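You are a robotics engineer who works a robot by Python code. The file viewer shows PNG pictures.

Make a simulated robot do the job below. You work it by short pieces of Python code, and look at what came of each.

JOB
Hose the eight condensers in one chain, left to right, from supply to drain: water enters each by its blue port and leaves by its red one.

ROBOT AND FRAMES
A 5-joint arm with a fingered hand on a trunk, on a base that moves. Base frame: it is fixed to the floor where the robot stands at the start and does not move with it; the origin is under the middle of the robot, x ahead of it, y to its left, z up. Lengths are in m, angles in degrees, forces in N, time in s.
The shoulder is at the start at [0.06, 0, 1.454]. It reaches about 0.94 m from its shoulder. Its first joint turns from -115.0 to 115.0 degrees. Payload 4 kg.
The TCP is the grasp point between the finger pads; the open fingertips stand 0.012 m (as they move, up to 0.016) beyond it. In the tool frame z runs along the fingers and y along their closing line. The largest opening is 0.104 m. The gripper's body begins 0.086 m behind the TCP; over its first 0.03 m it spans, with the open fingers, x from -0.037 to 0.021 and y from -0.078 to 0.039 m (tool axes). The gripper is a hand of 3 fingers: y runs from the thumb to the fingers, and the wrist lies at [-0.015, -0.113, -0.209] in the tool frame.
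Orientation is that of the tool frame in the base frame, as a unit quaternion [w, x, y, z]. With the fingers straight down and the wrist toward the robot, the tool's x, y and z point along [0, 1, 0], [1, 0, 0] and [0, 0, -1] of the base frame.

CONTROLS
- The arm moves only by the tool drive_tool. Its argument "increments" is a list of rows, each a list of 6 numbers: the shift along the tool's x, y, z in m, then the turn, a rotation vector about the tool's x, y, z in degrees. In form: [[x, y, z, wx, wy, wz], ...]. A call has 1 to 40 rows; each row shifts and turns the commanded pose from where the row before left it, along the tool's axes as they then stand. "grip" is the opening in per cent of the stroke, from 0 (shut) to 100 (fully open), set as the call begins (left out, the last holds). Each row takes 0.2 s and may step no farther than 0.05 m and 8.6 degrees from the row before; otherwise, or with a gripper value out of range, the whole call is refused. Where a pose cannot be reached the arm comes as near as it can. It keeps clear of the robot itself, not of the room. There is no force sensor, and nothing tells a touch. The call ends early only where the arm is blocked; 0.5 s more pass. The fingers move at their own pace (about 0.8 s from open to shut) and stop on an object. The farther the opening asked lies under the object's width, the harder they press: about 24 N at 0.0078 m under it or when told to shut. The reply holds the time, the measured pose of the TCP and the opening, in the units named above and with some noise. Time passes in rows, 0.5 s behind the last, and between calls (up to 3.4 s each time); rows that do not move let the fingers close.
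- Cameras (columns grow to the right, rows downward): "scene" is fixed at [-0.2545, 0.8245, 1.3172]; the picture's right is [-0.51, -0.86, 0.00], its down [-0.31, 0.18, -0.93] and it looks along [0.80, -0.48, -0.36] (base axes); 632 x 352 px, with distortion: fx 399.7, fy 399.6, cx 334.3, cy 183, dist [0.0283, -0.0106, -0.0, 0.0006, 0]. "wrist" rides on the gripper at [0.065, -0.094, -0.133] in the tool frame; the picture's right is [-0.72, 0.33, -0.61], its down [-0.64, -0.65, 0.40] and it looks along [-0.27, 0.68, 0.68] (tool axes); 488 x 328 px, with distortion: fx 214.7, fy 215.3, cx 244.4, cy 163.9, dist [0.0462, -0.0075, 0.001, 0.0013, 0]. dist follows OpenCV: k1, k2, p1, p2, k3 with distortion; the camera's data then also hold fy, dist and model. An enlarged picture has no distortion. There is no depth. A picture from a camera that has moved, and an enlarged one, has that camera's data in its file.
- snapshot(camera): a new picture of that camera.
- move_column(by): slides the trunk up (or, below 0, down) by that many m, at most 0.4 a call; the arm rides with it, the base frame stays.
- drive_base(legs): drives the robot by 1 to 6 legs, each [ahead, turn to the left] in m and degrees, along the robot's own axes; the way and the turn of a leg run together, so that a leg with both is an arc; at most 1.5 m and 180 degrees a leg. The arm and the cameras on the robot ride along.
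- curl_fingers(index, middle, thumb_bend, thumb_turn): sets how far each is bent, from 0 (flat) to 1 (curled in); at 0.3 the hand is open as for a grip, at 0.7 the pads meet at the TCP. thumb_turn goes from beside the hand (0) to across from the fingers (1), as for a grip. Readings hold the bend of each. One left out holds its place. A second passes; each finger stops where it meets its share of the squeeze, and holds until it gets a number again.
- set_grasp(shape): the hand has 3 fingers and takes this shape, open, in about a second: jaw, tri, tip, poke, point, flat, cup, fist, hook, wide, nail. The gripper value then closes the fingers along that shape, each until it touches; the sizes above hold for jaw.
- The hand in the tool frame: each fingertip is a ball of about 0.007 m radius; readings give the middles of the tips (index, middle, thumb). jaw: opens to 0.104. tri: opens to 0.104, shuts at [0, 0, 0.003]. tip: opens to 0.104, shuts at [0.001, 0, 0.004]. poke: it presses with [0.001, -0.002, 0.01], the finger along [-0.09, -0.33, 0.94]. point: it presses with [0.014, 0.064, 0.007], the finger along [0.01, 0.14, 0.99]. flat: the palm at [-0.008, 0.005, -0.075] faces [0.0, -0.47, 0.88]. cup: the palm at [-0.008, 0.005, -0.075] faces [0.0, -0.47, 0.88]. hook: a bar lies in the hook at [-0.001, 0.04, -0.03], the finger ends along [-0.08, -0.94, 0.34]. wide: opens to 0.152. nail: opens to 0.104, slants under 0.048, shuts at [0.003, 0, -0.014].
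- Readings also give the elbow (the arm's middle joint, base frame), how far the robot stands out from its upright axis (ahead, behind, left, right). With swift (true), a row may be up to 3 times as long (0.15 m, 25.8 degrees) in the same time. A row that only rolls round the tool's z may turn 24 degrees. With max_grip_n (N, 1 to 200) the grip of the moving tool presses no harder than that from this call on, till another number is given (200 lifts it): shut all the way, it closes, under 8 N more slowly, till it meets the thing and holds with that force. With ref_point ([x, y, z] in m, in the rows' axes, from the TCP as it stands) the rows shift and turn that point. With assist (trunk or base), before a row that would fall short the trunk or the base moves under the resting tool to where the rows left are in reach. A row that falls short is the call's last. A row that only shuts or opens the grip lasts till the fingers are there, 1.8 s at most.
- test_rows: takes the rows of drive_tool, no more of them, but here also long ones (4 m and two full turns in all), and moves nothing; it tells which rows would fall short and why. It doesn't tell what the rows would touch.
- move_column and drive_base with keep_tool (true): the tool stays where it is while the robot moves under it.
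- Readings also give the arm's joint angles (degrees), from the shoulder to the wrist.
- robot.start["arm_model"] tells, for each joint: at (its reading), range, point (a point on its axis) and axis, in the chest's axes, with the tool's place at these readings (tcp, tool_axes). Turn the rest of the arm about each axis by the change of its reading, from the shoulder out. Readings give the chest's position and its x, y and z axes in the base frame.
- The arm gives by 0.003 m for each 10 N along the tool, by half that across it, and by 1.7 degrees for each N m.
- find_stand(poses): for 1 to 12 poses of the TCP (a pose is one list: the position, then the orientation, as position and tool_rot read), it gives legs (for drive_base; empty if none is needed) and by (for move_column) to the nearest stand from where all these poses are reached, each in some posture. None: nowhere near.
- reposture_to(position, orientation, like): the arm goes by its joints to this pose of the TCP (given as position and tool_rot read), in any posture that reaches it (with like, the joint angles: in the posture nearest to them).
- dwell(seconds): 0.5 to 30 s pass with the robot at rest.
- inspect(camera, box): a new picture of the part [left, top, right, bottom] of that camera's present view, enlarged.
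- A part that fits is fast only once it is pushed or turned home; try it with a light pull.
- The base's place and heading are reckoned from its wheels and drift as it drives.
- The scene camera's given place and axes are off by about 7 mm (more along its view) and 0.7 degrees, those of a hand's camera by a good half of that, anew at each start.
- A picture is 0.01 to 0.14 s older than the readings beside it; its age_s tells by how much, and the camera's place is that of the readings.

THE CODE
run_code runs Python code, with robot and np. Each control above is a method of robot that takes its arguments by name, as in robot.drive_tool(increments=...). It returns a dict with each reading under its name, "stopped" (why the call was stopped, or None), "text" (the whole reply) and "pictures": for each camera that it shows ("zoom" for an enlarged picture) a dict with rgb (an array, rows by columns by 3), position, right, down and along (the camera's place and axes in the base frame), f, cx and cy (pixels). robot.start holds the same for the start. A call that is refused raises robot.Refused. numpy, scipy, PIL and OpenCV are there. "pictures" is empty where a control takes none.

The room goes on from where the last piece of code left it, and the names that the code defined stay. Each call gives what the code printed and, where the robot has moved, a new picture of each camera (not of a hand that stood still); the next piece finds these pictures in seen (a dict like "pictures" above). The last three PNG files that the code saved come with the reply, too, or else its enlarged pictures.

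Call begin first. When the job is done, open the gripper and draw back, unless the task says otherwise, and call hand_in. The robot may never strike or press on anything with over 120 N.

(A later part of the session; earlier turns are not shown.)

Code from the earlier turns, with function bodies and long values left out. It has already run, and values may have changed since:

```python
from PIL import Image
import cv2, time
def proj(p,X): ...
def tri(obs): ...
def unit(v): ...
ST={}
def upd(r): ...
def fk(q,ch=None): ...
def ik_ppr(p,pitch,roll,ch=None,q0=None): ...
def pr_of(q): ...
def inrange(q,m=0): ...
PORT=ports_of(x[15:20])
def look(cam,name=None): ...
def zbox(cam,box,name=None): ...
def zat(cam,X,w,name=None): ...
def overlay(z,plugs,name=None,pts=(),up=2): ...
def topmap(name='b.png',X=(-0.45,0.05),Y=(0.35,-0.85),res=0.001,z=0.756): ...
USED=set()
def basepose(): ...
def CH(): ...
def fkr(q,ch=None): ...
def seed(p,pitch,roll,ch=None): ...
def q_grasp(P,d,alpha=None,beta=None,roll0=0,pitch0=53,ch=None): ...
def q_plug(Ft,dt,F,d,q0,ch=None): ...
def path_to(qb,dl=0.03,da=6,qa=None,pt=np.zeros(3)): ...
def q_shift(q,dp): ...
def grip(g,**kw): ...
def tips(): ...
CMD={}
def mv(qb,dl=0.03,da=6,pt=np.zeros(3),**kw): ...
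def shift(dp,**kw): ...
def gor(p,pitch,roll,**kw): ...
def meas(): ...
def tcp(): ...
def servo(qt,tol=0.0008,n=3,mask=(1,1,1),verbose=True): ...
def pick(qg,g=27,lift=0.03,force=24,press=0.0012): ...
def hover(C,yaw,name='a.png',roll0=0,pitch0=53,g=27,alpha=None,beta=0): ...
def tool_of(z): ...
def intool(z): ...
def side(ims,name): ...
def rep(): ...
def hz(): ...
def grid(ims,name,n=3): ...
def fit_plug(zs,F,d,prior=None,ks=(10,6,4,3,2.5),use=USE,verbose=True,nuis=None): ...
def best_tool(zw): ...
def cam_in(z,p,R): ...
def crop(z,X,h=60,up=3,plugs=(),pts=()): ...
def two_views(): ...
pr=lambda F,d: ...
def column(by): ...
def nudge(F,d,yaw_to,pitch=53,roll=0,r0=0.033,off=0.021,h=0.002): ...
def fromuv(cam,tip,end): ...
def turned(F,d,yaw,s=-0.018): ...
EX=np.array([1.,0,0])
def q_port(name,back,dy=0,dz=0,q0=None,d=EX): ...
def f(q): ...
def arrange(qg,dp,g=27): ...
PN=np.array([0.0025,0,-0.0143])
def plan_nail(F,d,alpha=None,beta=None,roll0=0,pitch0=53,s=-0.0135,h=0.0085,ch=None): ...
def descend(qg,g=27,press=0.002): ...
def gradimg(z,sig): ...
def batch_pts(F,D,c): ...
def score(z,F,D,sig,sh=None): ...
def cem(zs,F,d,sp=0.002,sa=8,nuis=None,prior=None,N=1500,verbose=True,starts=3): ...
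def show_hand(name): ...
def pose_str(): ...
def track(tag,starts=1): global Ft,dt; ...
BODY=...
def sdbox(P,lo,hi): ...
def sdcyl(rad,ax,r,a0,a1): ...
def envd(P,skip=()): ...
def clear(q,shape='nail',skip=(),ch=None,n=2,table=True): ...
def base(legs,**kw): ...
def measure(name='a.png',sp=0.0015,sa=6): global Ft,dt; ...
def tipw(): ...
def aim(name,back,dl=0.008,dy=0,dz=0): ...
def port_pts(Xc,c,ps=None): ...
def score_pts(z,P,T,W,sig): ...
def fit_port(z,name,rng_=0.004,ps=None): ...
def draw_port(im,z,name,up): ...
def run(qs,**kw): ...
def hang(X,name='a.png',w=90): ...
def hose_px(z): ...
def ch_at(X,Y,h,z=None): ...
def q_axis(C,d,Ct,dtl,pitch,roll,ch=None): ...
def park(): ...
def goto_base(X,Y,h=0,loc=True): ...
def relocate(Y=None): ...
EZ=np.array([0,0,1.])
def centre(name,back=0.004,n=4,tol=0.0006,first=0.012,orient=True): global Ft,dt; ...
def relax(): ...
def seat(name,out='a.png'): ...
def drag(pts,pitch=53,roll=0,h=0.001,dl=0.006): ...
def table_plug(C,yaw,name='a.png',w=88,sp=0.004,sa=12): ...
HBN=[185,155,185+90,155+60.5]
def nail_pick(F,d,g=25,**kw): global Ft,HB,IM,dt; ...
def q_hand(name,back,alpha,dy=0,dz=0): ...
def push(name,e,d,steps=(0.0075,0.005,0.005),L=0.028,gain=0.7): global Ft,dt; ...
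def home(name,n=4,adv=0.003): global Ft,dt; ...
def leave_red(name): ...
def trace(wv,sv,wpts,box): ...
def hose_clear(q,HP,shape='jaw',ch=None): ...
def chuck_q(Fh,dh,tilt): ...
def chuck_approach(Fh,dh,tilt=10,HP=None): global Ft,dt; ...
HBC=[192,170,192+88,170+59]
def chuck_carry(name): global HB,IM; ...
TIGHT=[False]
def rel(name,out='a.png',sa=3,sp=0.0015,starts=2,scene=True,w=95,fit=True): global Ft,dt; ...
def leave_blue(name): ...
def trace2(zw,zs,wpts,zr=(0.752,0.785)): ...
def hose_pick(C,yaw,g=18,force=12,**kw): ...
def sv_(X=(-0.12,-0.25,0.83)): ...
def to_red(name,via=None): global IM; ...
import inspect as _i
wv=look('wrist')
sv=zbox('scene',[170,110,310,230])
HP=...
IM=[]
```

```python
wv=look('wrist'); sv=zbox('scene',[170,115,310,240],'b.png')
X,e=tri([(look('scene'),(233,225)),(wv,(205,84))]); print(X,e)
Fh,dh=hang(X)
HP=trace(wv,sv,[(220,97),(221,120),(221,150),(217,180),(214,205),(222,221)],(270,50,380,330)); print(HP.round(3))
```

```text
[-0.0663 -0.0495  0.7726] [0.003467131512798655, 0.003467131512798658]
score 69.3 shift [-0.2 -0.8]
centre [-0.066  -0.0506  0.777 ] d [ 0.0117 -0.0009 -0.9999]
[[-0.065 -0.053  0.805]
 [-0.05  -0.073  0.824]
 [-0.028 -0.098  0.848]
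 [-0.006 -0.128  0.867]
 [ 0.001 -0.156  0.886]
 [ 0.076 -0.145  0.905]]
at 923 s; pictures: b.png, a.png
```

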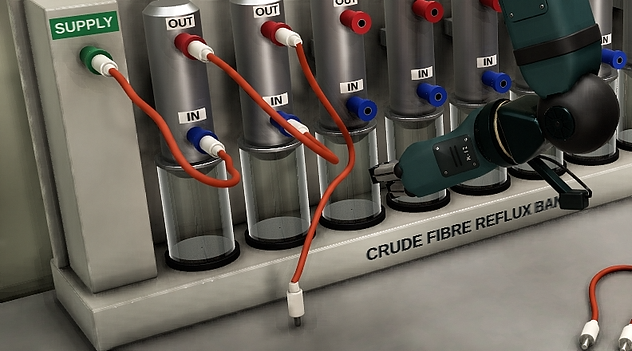

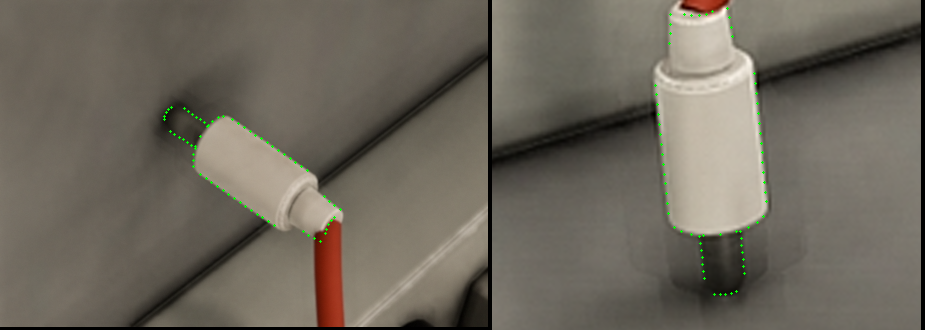

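```python
def side_q(Fh,dh,alpha=40,s=-0.0165,roll0=-70,pitch0=38,ch=None):
    C=Fh+dh*s; ch=ch or CH(); P=C.copy()
    for _ in range(4):
        q,inf=q_grasp(P,dh,alpha,None,roll0,pitch0,ch); p,R=fk(q,ch); P=C-R@PN
    return q,inf
LOOP=np.array([[-0.04,-0.092,0.949],[-0.08,-0.09,0.955],[-0.115,-0.08,0.96],[-0.152,-0.07,0.963],[-0.175,-0.057,0.974],[-0.182,-0.044,0.997],[-0.165,-0.03,1.025],[-0.1,-0.01,1.04],[-0.04,0,1.049]])
HP=np.vstack([HP[:5],[[-0.005,-0.17,0.92],[-0.015,-0.15,0.98],[-0.039,-0.093,1.049]]])
for al in (30,35,40,45,50):
    q,inf=side_q(Fh,dh,al); p,R=fk(q); print(al,q.round(),inf,'y',R[:,1].round(2),clear(q,'nail'),hose_clear(q,LOOP,'nail'),hose_clear(q,HP,'nail'))
    Ft,dt=R.T@(Fh-p),R.T@dh
    for r0 in (50,):
        qi=q_port('B3',-0.014,q0=seed(PORT['B3']-[0.02,0,0],55,r0)); print('    B3',qi.round(),inrange(qi),clear(qi,'nail',n=3),hose_clear(qi,LOOP,'nail'),fk(qi)[1].T.round(2).tolist())
```

```text
30 [-31. 128.  39. -55. -71.] {'err': 0.0, 'alpha': 30.0, 'beta': -0.0, 'sgn': 1, 'ok': True} y [0. 1. 0.] [(13, 'table', 18), (49, 'base', 24)] (68, 16) (11, 28)
Traceback (most recent call last):
  File "code121", line 12, in <module>
    qi=q_port('B3',-0.014,q0=seed(PORT['B3']-[0.02,0,0],55,r0)); print('    B3',qi.round(),inrange(qi),clear(qi,'nail',n=3),hose_clear(qi,LOOP,'nail'),fk(qi)[1].T.round(2).tolist())
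  File "code55", line 8, in q_port
    q,e=q_plug(Ft,dt,F,d,seed(F,78,90*np.sign(dt[0])) if q0 is None else q0); assert e<0.05,e; return q
                                                                                     ^^^^^^
AssertionError: 1.304793453687288
at 923 s; pictures: none, as the robot has not moved
```

```python
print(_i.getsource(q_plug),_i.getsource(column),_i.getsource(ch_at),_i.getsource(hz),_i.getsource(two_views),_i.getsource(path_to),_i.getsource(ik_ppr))
def port_sols(name,Ft,dt,back=-0.014,ch=None):
    ch=ch or CH(); F=PORT[name]-EX*(back+0.014); out=[]
    for pi in (-30,20,55,85):
        for ro in (-150,-100,-50,0,50,100,150):
            q0=seed(F-EX*0.02,pi,ro,ch); q,e=q_plug(Ft,dt,F,EX,q0,ch)
            if e<0.05 and not any(np.abs(q-o).max()<2 for o in out): out.append(q)
    return out
for al in (30,40,50):
    q,inf=side_q(Fh,dh,al); p,R=fk(q); print(al,q.round(),inf,'y',R[:,1].round(2),clear(q,'nail'),hose_clear(q,LOOP,'nail'),hose_clear(q,HP,'nail'))
    Ft,dt=R.T@(Fh-p),R.T@dh
    for qi in port_sols('B3',Ft,dt): print('    B3',qi.round(),np.round(pr_of(qi)),inrange(qi),clear(qi,'nail',n=3),hose_clear(qi,LOOP,'nail'),fk(qi)[1].T.round(2).tolist())
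```

```text
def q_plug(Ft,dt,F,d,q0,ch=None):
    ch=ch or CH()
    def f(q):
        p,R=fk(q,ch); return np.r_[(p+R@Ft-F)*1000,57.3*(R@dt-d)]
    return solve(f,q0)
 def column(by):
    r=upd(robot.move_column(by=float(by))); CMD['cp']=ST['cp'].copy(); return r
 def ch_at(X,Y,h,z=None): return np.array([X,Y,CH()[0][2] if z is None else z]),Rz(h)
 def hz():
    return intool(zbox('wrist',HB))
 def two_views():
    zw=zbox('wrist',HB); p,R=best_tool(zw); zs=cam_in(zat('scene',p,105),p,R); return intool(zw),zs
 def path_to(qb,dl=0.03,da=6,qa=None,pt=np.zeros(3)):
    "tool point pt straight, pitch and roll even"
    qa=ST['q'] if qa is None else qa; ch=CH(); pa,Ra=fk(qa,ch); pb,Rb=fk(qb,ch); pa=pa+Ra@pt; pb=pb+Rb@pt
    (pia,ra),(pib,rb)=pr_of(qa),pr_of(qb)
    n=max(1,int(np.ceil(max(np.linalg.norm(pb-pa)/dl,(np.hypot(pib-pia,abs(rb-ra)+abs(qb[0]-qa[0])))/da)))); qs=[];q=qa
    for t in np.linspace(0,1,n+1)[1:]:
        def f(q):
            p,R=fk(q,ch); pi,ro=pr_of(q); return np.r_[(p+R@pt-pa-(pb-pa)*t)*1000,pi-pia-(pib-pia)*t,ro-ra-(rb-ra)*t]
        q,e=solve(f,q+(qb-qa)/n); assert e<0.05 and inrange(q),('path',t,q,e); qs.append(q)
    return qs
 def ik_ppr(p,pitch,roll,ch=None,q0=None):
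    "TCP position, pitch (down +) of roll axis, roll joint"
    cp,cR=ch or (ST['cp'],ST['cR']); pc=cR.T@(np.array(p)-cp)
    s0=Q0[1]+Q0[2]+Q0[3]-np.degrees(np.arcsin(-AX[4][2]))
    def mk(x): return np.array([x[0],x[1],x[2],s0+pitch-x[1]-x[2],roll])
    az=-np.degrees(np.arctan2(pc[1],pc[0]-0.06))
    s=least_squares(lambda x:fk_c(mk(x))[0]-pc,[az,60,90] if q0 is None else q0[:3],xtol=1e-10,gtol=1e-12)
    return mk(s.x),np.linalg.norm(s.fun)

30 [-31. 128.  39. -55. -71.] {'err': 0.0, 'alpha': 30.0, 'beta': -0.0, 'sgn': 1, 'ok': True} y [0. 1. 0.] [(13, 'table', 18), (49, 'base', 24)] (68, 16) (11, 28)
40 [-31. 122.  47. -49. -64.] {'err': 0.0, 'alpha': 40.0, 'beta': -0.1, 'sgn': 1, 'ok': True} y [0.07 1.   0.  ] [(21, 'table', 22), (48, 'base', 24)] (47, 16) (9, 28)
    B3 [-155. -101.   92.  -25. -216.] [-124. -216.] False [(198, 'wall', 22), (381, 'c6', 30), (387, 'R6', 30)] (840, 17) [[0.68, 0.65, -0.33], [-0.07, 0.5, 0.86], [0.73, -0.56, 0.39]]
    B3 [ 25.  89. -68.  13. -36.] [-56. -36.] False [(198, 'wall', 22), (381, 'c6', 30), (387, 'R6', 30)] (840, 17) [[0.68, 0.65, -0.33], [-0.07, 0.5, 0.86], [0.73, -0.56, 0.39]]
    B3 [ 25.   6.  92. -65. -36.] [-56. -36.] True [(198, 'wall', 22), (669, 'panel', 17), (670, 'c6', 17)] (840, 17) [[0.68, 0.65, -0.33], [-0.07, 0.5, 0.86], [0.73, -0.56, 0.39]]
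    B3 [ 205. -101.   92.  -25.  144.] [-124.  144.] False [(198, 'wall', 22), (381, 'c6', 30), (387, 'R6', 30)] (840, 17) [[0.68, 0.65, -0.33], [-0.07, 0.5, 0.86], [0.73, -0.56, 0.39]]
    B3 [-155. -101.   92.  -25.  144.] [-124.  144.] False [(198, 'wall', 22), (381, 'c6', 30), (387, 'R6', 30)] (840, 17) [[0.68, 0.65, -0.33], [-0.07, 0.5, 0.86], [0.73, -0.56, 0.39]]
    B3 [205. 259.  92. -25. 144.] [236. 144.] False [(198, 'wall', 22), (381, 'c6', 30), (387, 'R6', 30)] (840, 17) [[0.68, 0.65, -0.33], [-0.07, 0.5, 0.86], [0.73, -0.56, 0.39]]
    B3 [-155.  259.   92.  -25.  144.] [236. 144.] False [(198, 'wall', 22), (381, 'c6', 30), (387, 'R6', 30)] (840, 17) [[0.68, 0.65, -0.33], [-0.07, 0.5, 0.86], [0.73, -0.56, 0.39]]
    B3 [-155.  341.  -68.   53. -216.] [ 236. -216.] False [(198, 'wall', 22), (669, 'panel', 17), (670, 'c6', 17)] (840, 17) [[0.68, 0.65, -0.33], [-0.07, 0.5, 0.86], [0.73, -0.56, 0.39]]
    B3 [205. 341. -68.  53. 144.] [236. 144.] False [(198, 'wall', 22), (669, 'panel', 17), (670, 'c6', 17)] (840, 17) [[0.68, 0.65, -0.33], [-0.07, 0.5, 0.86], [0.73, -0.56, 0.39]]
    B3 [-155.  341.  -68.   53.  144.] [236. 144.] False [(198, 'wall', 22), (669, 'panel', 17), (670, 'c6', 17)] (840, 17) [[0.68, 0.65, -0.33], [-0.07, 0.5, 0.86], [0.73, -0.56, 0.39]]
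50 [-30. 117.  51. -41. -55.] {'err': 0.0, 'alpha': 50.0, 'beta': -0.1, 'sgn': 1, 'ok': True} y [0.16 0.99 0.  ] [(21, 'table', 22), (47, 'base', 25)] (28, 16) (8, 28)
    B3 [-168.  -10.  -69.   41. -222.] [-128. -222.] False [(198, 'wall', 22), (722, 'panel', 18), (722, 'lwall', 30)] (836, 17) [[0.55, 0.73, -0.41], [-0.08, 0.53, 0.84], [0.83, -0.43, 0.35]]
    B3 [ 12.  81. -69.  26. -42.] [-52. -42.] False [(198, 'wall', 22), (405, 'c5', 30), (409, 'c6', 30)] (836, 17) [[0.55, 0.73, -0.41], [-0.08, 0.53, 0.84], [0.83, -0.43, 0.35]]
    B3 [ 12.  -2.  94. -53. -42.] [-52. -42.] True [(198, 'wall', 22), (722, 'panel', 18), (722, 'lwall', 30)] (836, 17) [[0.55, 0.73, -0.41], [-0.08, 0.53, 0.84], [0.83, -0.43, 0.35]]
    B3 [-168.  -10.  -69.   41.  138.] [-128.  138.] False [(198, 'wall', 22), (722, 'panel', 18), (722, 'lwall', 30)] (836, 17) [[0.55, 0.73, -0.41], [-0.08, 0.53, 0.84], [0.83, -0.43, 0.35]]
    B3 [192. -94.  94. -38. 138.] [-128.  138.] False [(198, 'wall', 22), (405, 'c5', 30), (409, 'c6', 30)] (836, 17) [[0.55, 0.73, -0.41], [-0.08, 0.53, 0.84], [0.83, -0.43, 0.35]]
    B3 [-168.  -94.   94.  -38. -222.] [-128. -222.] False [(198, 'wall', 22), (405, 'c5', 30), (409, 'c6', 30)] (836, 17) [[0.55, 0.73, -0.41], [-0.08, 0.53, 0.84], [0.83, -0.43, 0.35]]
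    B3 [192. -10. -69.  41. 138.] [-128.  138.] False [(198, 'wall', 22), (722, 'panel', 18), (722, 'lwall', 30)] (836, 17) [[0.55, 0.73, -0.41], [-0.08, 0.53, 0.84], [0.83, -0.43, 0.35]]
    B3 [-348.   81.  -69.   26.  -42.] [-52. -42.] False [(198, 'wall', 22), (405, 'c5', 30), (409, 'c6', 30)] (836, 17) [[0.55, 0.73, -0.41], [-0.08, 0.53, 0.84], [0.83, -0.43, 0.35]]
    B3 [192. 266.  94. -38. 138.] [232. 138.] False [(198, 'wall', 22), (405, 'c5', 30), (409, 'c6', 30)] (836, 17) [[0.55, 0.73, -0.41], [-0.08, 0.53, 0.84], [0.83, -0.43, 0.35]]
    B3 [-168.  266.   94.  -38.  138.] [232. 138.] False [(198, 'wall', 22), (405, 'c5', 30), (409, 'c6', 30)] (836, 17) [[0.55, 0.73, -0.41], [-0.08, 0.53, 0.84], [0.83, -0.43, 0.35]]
at 923 s; pictures: none, as the robot has not moved
```

```python
for al in (30,40,50):
    q,inf=side_q(Fh,dh,al); p,R=fkr(q); print(al,q.round(),inf,'y',R[:,1].round(2),clear(q,'nail'),hose_clear(q,LOOP,'nail'),hose_clear(q,HP,'nail'))
    Ft,dt=R.T@(Fh-p),R.T@dh
    for qi in port_sols('B3',Ft,dt):
        if inrange(qi): print('    B3',qi.round(),np.round(pr_of(qi)),clear(qi,'nail',n=3),hose_clear(qi,LOOP,'nail'),fkr(qi)[1].T.round(2).tolist())
print(len(BODY),HBN,HBC)
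```

```text
30 [-31. 128.  39. -55. -71.] {'err': 0.0, 'alpha': 30.0, 'beta': -0.0, 'sgn': 1, 'ok': True} y [0.14 0.99 0.  ] [(13, 'table', 18), (49, 'base', 24)] (68, 16) (11, 28)
    B3 [-13.  81.  92. -17. 125.] [ 66. 125.] [(8, 'B3', 20), (33, 'B4', 26), (36, 'R3', 0)] (62, 22) [[0.87, -0.37, 0.34], [-0.0, -0.68, -0.74], [0.5, 0.64, -0.58]]
40 [-31. 122.  47. -49. -64.] {'err': 0.0, 'alpha': 40.0, 'beta': -0.1, 'sgn': 1, 'ok': True} y [0.21 0.98 0.  ] [(21, 'table', 22), (48, 'base', 24)] (47, 16) (9, 28)
    B3 [-13.  83.  94. -29. 134.] [ 58. 134.] [(8, 'B3', 20), (37, 'c3', 20), (40, 'R3', 0)] (66, 22) [[0.77, -0.52, 0.38], [-0.0, -0.59, -0.81], [0.64, 0.62, -0.45]]
50 [-30. 117.  51. -41. -55.] {'err': 0.0, 'alpha': 50.0, 'beta': -0.1, 'sgn': 1, 'ok': True} y [0.3  0.95 0.  ] [(21, 'table', 22), (47, 'base', 25)] (28, 16) (8, 28)
    B3 [-14.  86.  94. -39. 146.] [ 51. 146.] [(8, 'B3', 20), (37, 'c3', 20), (44, 'R3', 0)] (72, 22) [[0.64, -0.68, 0.36], [-0.0, -0.47, -0.88], [0.77, 0.57, -0.3]]
20 [185, 155, 275, 215.5] [192, 170, 280, 229]
at 923 s; pictures: none, as the robot has not moved
```

```python
upd(robot.set_grasp(shape='nail')); grip(16)
zt=hz(); IM=[]
for al in (20,35,50):
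    q,inf=side_q(Fh,dh,al,roll0=100); p,R=fkr(q); print(al,q.round(),np.round(pr_of(q)),inf,'y',R[:,1].round(2),clear(q,'nail'),hose_clear(q,LOOP,'nail'),hose_clear(q,HP,'nail'))
    Ft,dt=R.T@(Fh-p),R.T@dh
    zz=intool(zbox('wrist',[180,160,300,260])); IM.append(overlay(zz,[(Ft,dt)],up=1))
    for qi in port_sols('B3',Ft,dt):
        if inrange(qi): print('    B3',qi.round(),np.round(pr_of(qi)),clear(qi,'nail',n=3),hose_clear(qi,LOOP,'nail'),fkr(qi)[1].T.round(2).tolist())
grid(IM,'a.png',3)
```

```text
20 [-26. 145.  12. -44.  76.] [23. 76.] {'err': 6.352, 'alpha': 26.4, 'beta': 3.1, 'sgn': -1, 'ok': True} y [ 0.92 -0.4  -0.05] [(21, 'table', 28), (26, 'base', 25)] (48, 18) (14, 24)
    B3 [-17.  79.  86. -10. -83.] [ 65. -83.] [(11, 'pR2', 9), (11, 'B3', 24), (27, 'pB2', 26)] (32, 26) [[-0.89, -0.18, -0.41], [0.07, 0.86, -0.51], [0.44, -0.48, -0.76]]
35 [-26. 133.  32. -48.  67.] [27. 67.] {'err': 0.0, 'alpha': 35.0, 'beta': -0.6, 'sgn': -1, 'ok': True} y [ 0.94 -0.34  0.01] [(20, 'table', 22), (24, 'base', 25)] (41, 18) (12, 26)
    B3 [-17.  80.  88. -17. -92.] [ 61. -92.] [(9, 'B3', 20), (19, 'pR2', 9), (29, 'pB2', 29)] (33, 26) [[-0.82, -0.31, -0.48], [-0.0, 0.84, -0.54], [0.57, -0.44, -0.69]]
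50 [-26. 122.  47. -41.  54.] [37. 54.] {'err': 0.0, 'alpha': 50.0, 'beta': -0.7, 'sgn': -1, 'ok': True} y [ 0.98 -0.22  0.01] [(20, 'base', 26), (20, 'table', 22)] (26, 18) (-4, 27)
    B3 [ -17.   82.   93.  -35. -101.] [  50. -101.] [(9, 'B3', 20), (29, 'pB2', 29), (37, 'B2', 29)] (33, 10) [[-0.64, -0.43, -0.63], [-0.0, 0.83, -0.56], [0.77, -0.36, -0.53]]
at 926 s; pictures: scene, wrist, a.png
```

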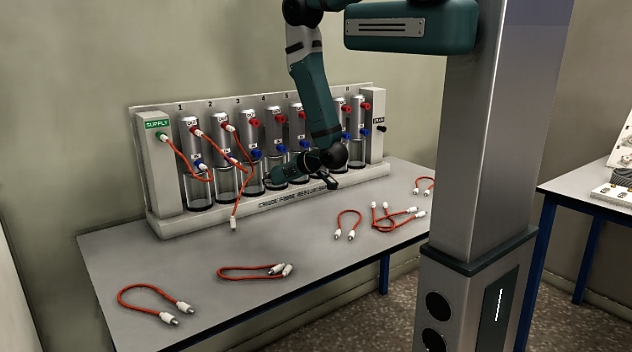

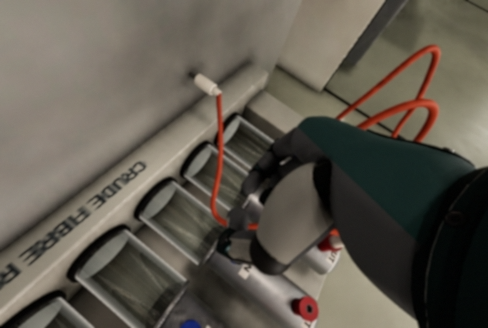

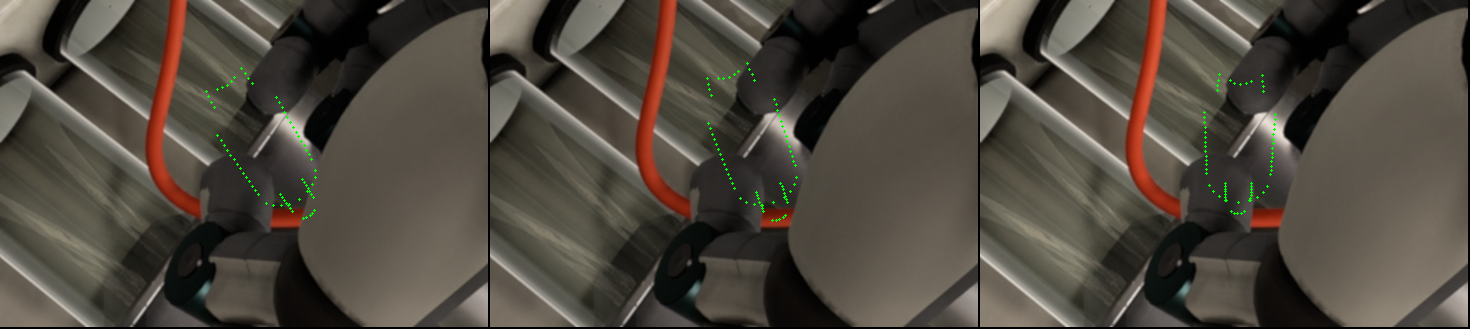

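```python
column(-0.07); grip(28)
qg,inf=side_q(Fh,dh,32); p,R=fkr(qg); zt_=R[:,2]; print(qg.round(),inf,clear(qg))
q1=q_shift(qg,-0.04*unit(zt_*[1,1,0.4])); mv(q_shift(q1,[-0.02,-0.03,0.02]),dl=0.015); mv(q1,dl=0.01); servo(q1)
Fh,dh=hang(Fh-dh*0.0135); print(ST['gap'])
```

```text
[-31. 110.  67. -63. -70.] {'err': 0.0, 'alpha': 32.0, 'beta': -0.1, 'sgn': 1, 'ok': True} [(18, 'table', 18), (49, 'base', 24)]
servo err [-0.2 -0.2 -1.2]
score 34.2 shift [0.1 0.4]
centre [-0.0641 -0.0483  0.7755] d [-0.0879 -0.0462 -0.9951]
0.0292
at 933 s; pictures: scene, wrist, a.png
```

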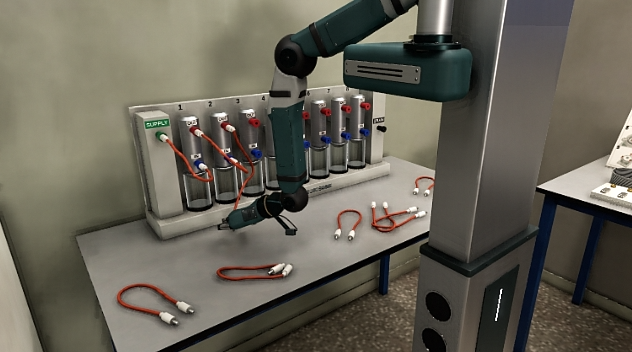

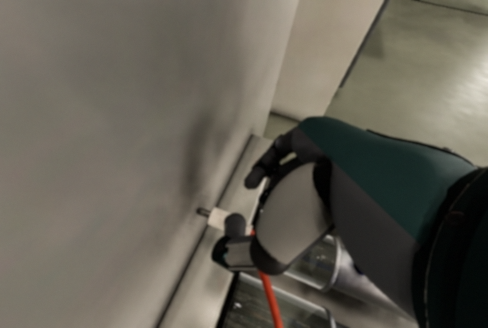

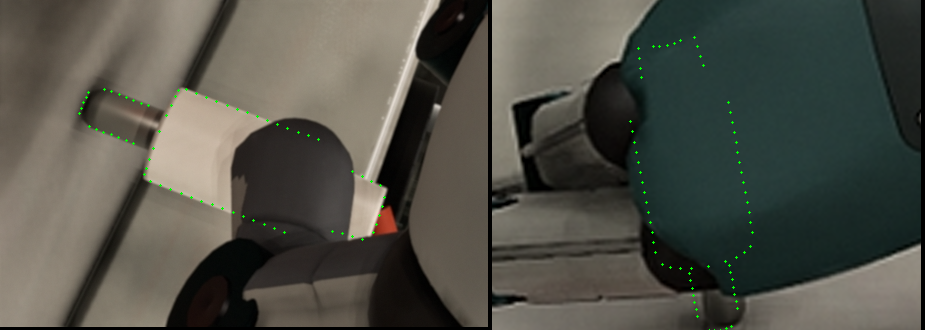

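```python
dh=-EZ; Fh=np.array([-0.0658,-0.0502,0.7762])+dh*0.0135
qg,inf=side_q(Fh,dh,32); p,R=fkr(qg); u=unit(R[:,2]*[1,1,0.4])
q1=q_shift(qg,-0.02*u); mv(q1,dl=0.006); servo(q1,verbose=False); shift(0.02*u,dl=0.005); servo(qg,tol=0.0008)
p,R=tcp(); Ft,dt=R.T@(Fh-p),R.T@dh; HB=HBN; IM=[]; track('open')
grip(0,max_grip_n=8); shift([0,0,0.012],dl=0.004); grip(0,max_grip_n=24); track('picked',starts=2); grid(IM,'a.png',2)
```

```text
servo err [-0.  -0.7  0. ]
open C [ 3.8  0.  -9.6] tip [29.8 -1.5 -0.9] d [ 0.947 -0.054  0.317] sc 29 gap 0.0292
picked C [ 2.5  1.2 -8.1] tip [28.2 -1.3  1.3] d [ 0.935 -0.09   0.344] sc 26 gap 0.0094
at 940 s; pictures: scene, wrist, a.png
```

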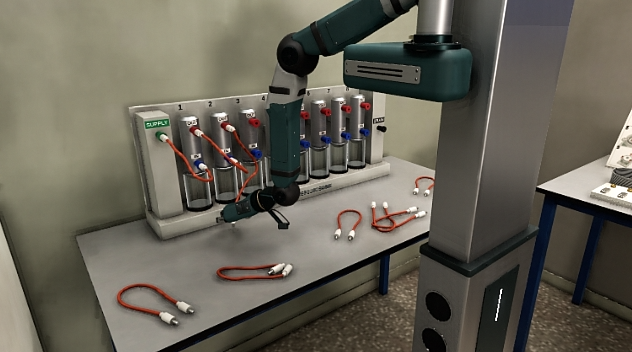

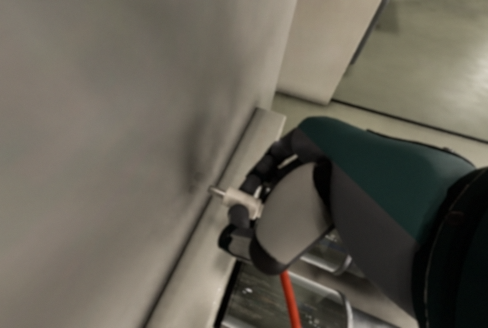

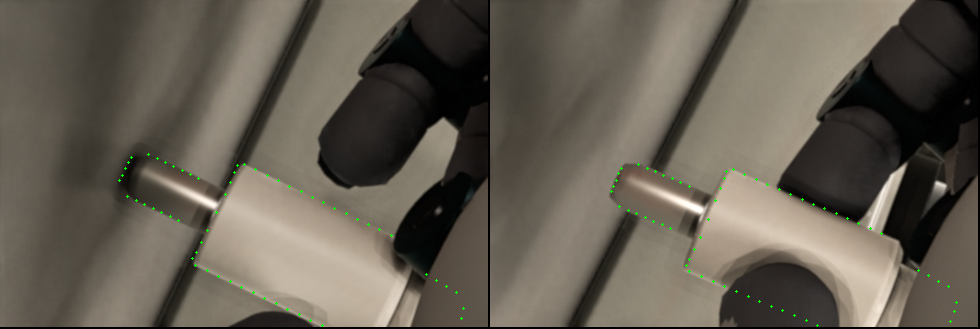

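```python
HB=[185,165,275,225.5]; IM=[]; SI=[]
pi,ro=pr_of(CMD['q'])
gor([-0.095,-0.16,0.82],pi,ro,dl=0.008); gor([-0.11,-0.24,0.90],pi+8,ro+10,dl=0.008,da=3); track('right'); SI.append(zbox('scene',[190,110,330,230])['rgb'])
gor([-0.11,-0.25,0.96],55,0,dl=0.008,da=4); upd(robot.dwell(seconds=0.5)); measure('b.png',sa=8); SI.append(zbox('scene',[190,110,330,230])['rgb'])
grid(SI,'a.png',2); print(ST['gap'])
```

```text
right C [ 3.6  0.1 -8.1] tip [29.3 -2.6  1.3] d [ 0.935 -0.098  0.341] sc 26 gap 0.0077
score 54.4 shift [-0.5 -0. ]
C [ 3.2 -1.3 -9.5] tip [28.5 -2.   1.4] d [ 0.919 -0.025  0.395]
0.0064
at 953 s; pictures: scene, wrist, b.png, a.png
```

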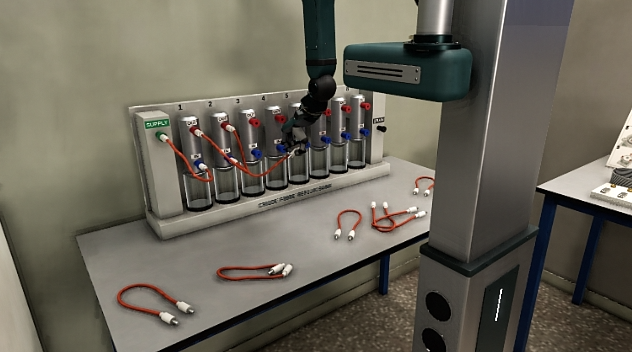

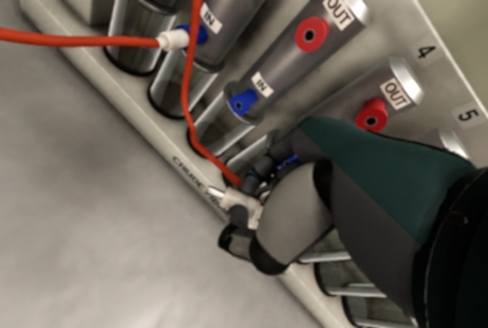

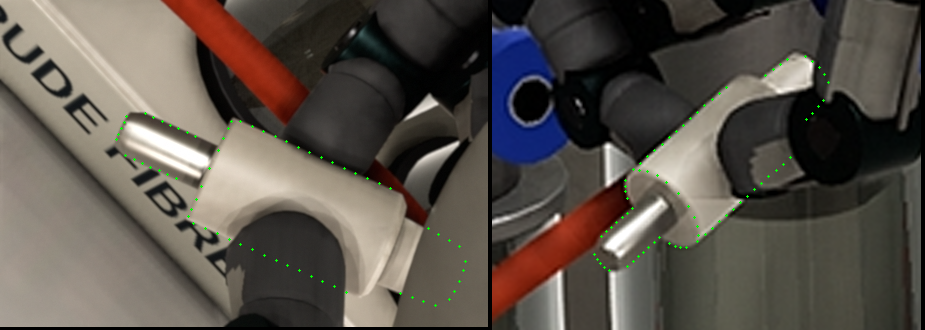

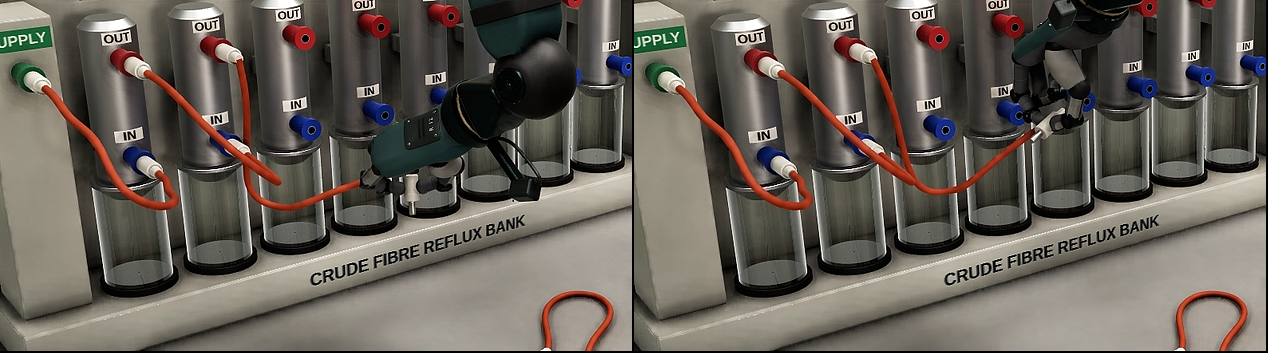

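```python
S=[q for q in port_sols('B3',Ft,dt,back=0.04) if inrange(q,1)]; print([q.round() for q in S])
q=S[0]; qs=path_to(q,dl=0.007,da=4,qa=CMD['q'],pt=Ft); print(len(qs),min(clear(x,'nail')[0] for x in qs),'final',clear(q_port('B3',-0.014,q0=q),'nail',n=3))
run(qs); upd(robot.dwell(seconds=0.5)); measure('b.png'); print(ST['gap']); zbox('scene',[190,110,330,230],'a.png');
```

```text
[array([-14.,  66., 109., -12., 122.])]
33 (53, 'R4', 10) final [(7, 'B3', 20), (27, 'R3', 1), (27, 'B4', 26)]
score 42.2 shift [0.3 0. ]
C [ 3.3 -1.4 -9.4] tip [28.2 -1.3  2.3] d [0.905 0.003 0.425]
0.0064
at 960 s; pictures: scene, wrist, b.png, a.png
```

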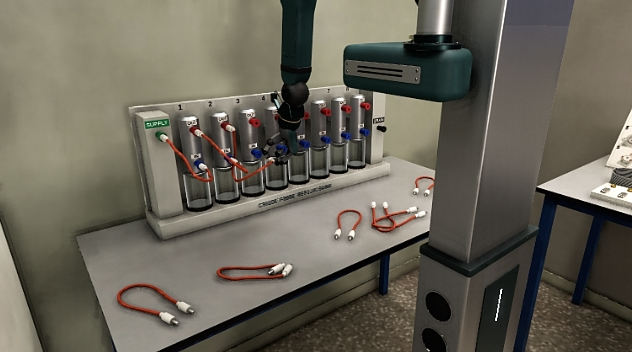

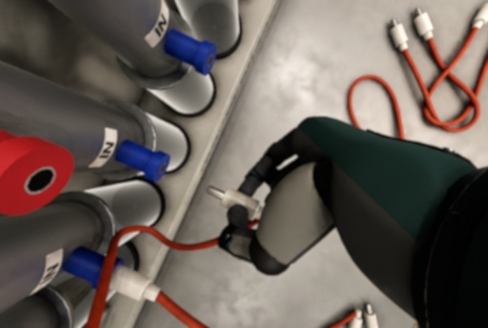

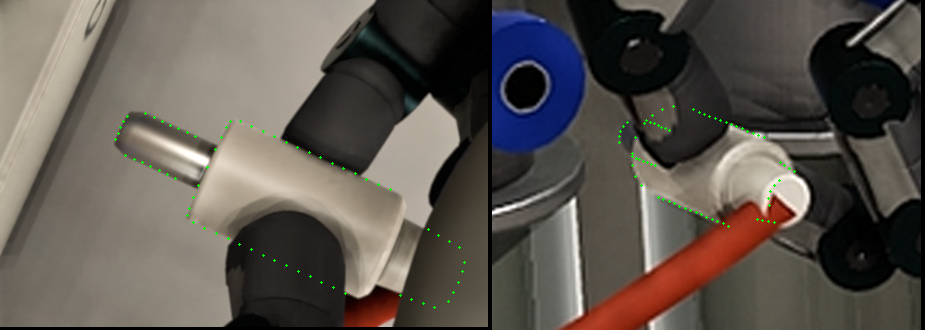

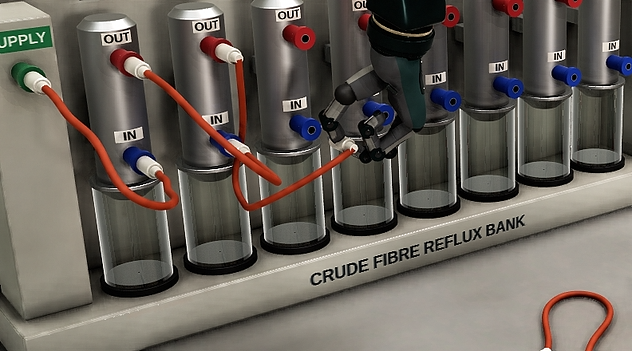

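```python
TIGHT[0]=False
e,d=centre('B3',tol=0.0007,n=5)
```

```text
tip-port [-11.    0.3  -0.6] yaw -0.9 pitch -1.7 | shift [ 0.8 -0.5  0. ] sc 19/44 | hand tip [28.4 -2.   1.4] d [ 0.91 -0.01  0.41] gap 0.0064 | X -37.5 lag [-0.6  1.2 -0. ]
tip-port [-5.4 -0.2 -0.9] yaw -0.8 pitch -1.6 | shift [0.8 0.2 0.1] sc 24/45 | hand tip [28.1 -1.7  1.8] d [ 0.91 -0.01  0.41] gap 0.0064 | X -31.9 lag [-1.5  0.7  0.2]
tip-port [-3.8  0.2  0.3] yaw -0.8 pitch -1.5 | shift [ 1.3 -0.4  0.1] sc 25/44 | hand tip [28.1 -1.5  1.9] d [ 0.91 -0.01  0.41] gap 0.0064 | X -30.3 lag [-1.6  0.8  0.1]
at 963 s; pictures: scene, wrist, a.png
```

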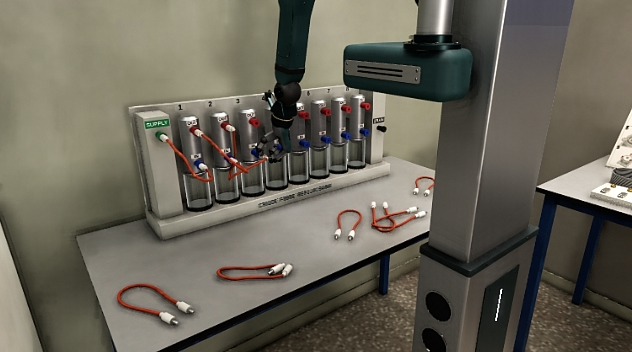

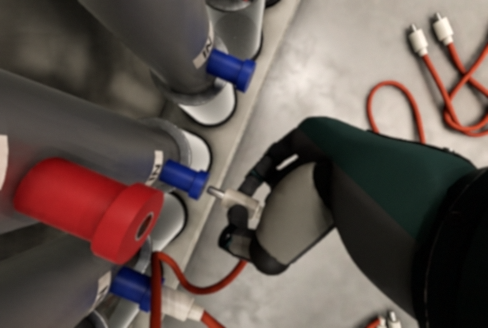

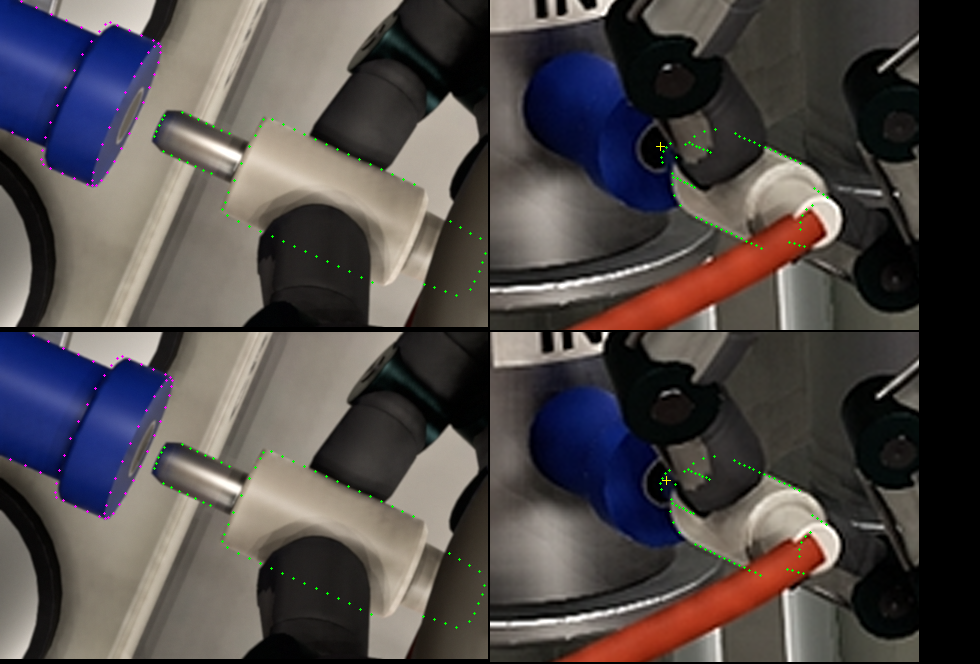

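```python
e,d=push('B3',e,d,steps=(0.0075,0.004,0.004),gain=0.5)
if push.ok: e,d=home('B3',n=5)
```

```text
tip-port [ 2.9 -0.1  0.2] yaw -0.6 pitch -1.7 | shift [0.8 0.4 0.2] sc 23/40 | hand tip [28.1 -1.9  2.1] d [ 0.91 -0.02  0.42] gap 0.0063 | X -23.7 lag [-1.5  0.3 -0. ]
tip-port [ 8.1 -0.7  2.2] yaw -1.3 pitch 5.2 | shift [ 1.  -0.1  0.1] sc 22/33 | hand tip [29.8 -3.6  0.7] d [ 0.94 -0.09  0.33] gap 0.0063 | X -19.6 lag [-1.9  0.5  0.3]
tip-port [ 8.8 -0.7  1.9] yaw -0.3 pitch 4.8 | shift [ 0.7 -0.   0.1] sc 21/35 | hand tip [28.7 -3.4  1.4] d [ 0.93 -0.1   0.35] gap 0.0061 | X -18.1 lag [-4.1 -0.4 -0.6]
tip-port [ 9.  -0.9  1.8] yaw -0.0 pitch 4.5 | shift [ 0.7 -0.6  0. ] sc 23/32 | hand tip [27.6 -2.9  1.9] d [ 0.93 -0.1   0.35] gap 0.0061 | X -17.1 lag [-5.5 -1.  -1.3]
tip-port [10.4 -0.6  1.5] yaw 0.0 pitch 4.4 | shift [ 0.5 -0.6  0. ] sc 23/33 | hand tip [27.2 -3.   1.5] d [ 0.93 -0.1   0.35] gap 0.0062 | X -15.1 lag [-6.  -0.8 -0.3]
tip-port [13.4 -0.4  1.4] yaw 0.4 pitch 5.0 | shift [ 0.5 -0.9 -0. ] sc 21/34 | hand tip [26.4 -3.6  1.3] d [ 0.93 -0.12  0.36] gap 0.0061 | X -11.2 lag [-6.4 -0.6 -0.9]
tip-port [13.5 -0.2  1.2] yaw 0.8 pitch 4.2 | shift [ 0.5 -0.9 -0. ] sc 26/34 | hand tip [25.1 -3.1  1.7] d [ 0.92 -0.11  0.37] gap 0.0061 | X -10.2 lag [-7.7 -1.4 -1. ]
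at 969 s; pictures: scene, wrist, a.png
```

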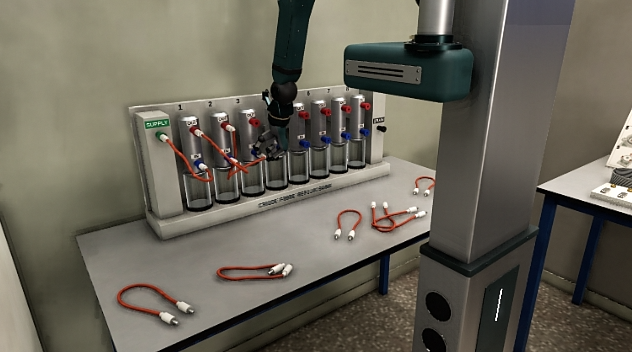

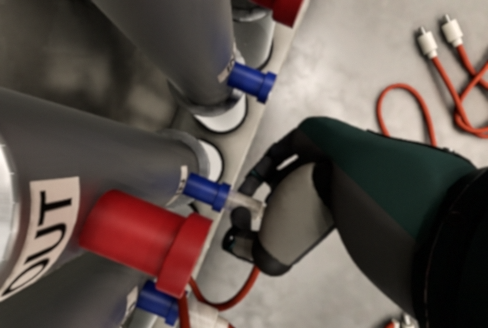

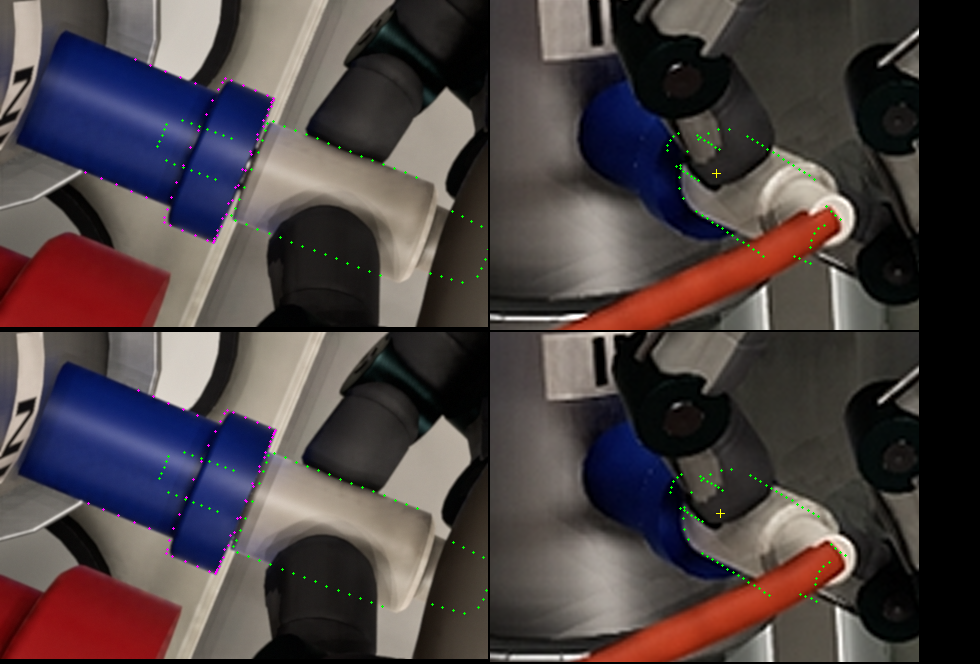

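```python
def leave_side(name):
    relax(); grip(27); p,R=tcp(); shift(-0.03*R[:,2]+[-0.004,0,0],dl=0.006); shift([-0.04,-0.035,0.03],dl=0.012); USED.add(name); TIGHT[0]=False
    s1=zat('scene',PORT[name],170)['rgb']; pi,ro=pr_of(CMD['q'])
    gor(PORT[name]+[-0.11,-0.085,0.06],58,30,dl=0.015,da=8); r=seat(name); side([s1,zat('scene',PORT[name],170)['rgb']],'b.png'); return r
leave_side('B3')
```

```text
B3 face gap mm [-0.2 -0.2  0.3] [0.999 0.031 0.015] sc 15 49
at 977 s; pictures: scene, wrist, a.png, b.png
```

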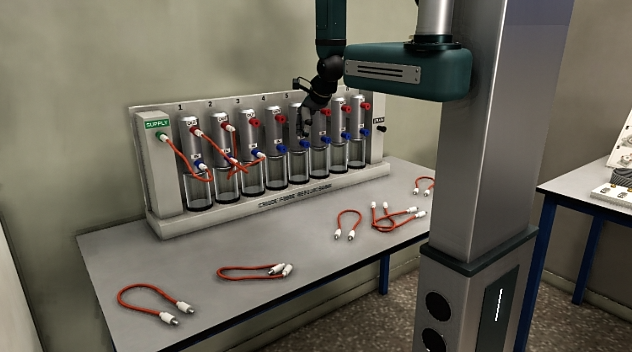

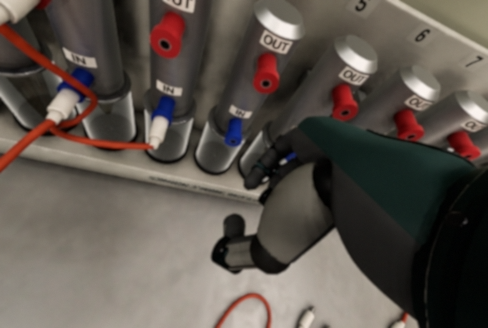

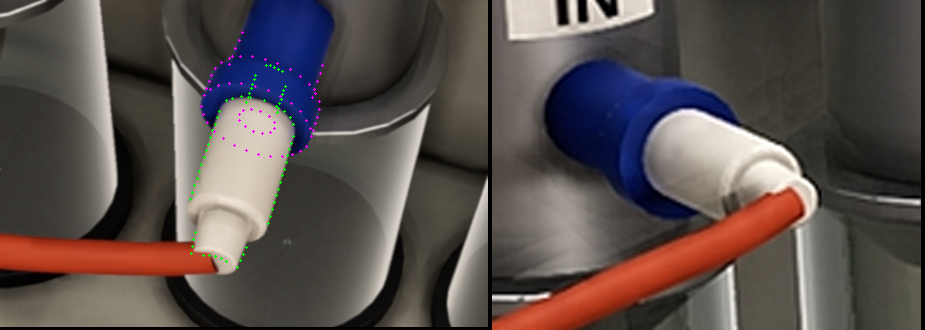

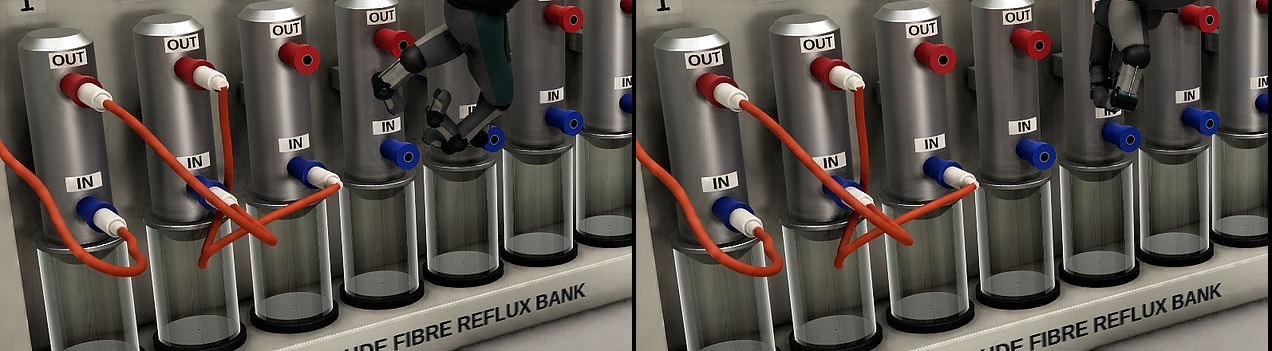

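```python
topmap('b.png',Y=(0.35,-0.65)); zbox('scene',[190,240,320,300],'a.png'); print(basepose(),ST['cp'])
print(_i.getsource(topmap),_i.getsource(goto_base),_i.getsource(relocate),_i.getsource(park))
```

```text
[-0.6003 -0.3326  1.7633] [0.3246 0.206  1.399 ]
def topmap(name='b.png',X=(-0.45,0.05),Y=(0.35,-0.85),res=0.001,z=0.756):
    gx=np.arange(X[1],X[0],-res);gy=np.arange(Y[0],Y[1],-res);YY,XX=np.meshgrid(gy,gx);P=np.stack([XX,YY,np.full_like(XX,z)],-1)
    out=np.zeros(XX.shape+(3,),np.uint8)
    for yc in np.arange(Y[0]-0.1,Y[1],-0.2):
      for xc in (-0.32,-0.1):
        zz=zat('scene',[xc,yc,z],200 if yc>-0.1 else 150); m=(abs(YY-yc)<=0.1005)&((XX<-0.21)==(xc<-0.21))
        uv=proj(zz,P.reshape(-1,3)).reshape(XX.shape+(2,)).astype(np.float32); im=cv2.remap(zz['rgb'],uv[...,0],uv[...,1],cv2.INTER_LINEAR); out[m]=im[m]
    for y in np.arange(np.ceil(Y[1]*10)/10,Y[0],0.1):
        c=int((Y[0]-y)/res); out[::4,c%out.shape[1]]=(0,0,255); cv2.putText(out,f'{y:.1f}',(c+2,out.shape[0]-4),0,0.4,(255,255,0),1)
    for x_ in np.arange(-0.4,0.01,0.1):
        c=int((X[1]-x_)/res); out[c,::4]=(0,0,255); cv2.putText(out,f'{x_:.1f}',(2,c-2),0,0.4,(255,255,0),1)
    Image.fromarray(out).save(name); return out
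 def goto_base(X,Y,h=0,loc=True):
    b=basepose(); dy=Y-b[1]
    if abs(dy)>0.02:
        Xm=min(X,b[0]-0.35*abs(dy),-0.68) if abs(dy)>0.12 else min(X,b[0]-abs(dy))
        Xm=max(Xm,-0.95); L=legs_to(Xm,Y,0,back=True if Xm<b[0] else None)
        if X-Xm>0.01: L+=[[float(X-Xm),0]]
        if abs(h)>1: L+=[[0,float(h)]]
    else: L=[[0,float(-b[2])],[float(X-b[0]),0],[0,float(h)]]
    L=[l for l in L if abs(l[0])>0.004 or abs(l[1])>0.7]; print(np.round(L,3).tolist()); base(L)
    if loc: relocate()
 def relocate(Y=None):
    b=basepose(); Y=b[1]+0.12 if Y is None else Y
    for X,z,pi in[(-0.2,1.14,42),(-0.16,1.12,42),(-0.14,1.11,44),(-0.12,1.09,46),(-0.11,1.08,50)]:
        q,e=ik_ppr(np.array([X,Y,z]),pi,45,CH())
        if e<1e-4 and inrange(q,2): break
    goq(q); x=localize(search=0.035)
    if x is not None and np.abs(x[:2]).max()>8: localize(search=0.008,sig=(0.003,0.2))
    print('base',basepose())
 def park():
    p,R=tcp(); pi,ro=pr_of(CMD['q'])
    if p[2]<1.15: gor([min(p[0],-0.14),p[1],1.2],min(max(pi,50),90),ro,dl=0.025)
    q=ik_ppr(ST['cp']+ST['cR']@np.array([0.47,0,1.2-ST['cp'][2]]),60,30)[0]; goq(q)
at 977 s; pictures: b.png, a.png
```

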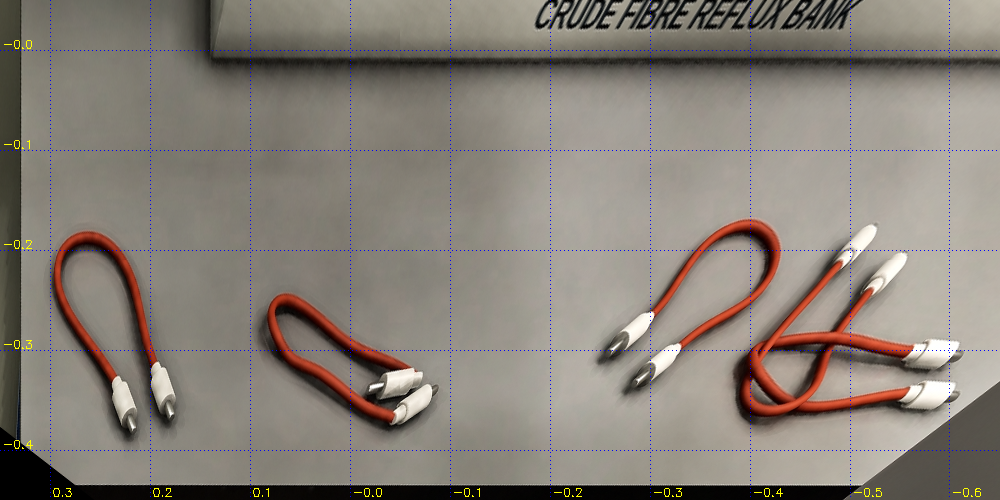

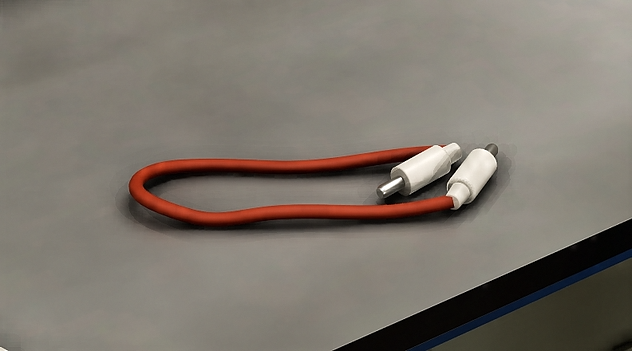

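```python
gor([-0.24,-0.2,1.02],58,20,dl=0.025)
gor([-0.28,0.02,0.85],55,10,dl=0.025,grip=20)
z=zat('wrist',np.array([-0.28,0.04,0.753]),170,'a.png')
def mapview(z,X,Y,name,res=0.0005,zz=0.7535,step=0.02):
    gx=np.arange(X[1],X[0],-res);gy=np.arange(Y[0],Y[1],-res);YY,XX=np.meshgrid(gy,gx);P=np.stack([XX,YY,np.full_like(XX,zz)],-1)
    uv=proj(z,P.reshape(-1,3)).reshape(XX.shape+(2,)).astype(np.float32); out=cv2.remap(z['rgb'],uv[...,0],uv[...,1],cv2.INTER_LINEAR)
    for y in np.arange(np.ceil(Y[1]/step)*step,Y[0],step):
        c=int((Y[0]-y)/res); out[::4,c%out.shape[1]]=(0,0,255); cv2.putText(out,f'{y:.2f}',(c+2,out.shape[0]-4),0,0.35,(255,255,0),1)
    for x_ in np.arange(np.ceil(X[0]/step)*step,X[1],step):
        c=int((X[1]-x_)/res); out[c%out.shape[0],::4]=(0,0,255); cv2.putText(out,f'{x_:.2f}',(2,c-2),0,0.35,(255,255,0),1)
    if name: Image.fromarray(out).save(name)
    return out
mapview(z,(-0.38,-0.2),(0.13,-0.1),'b.png');
```

```text
at 982 s; pictures: scene, wrist, a.png, b.png
```

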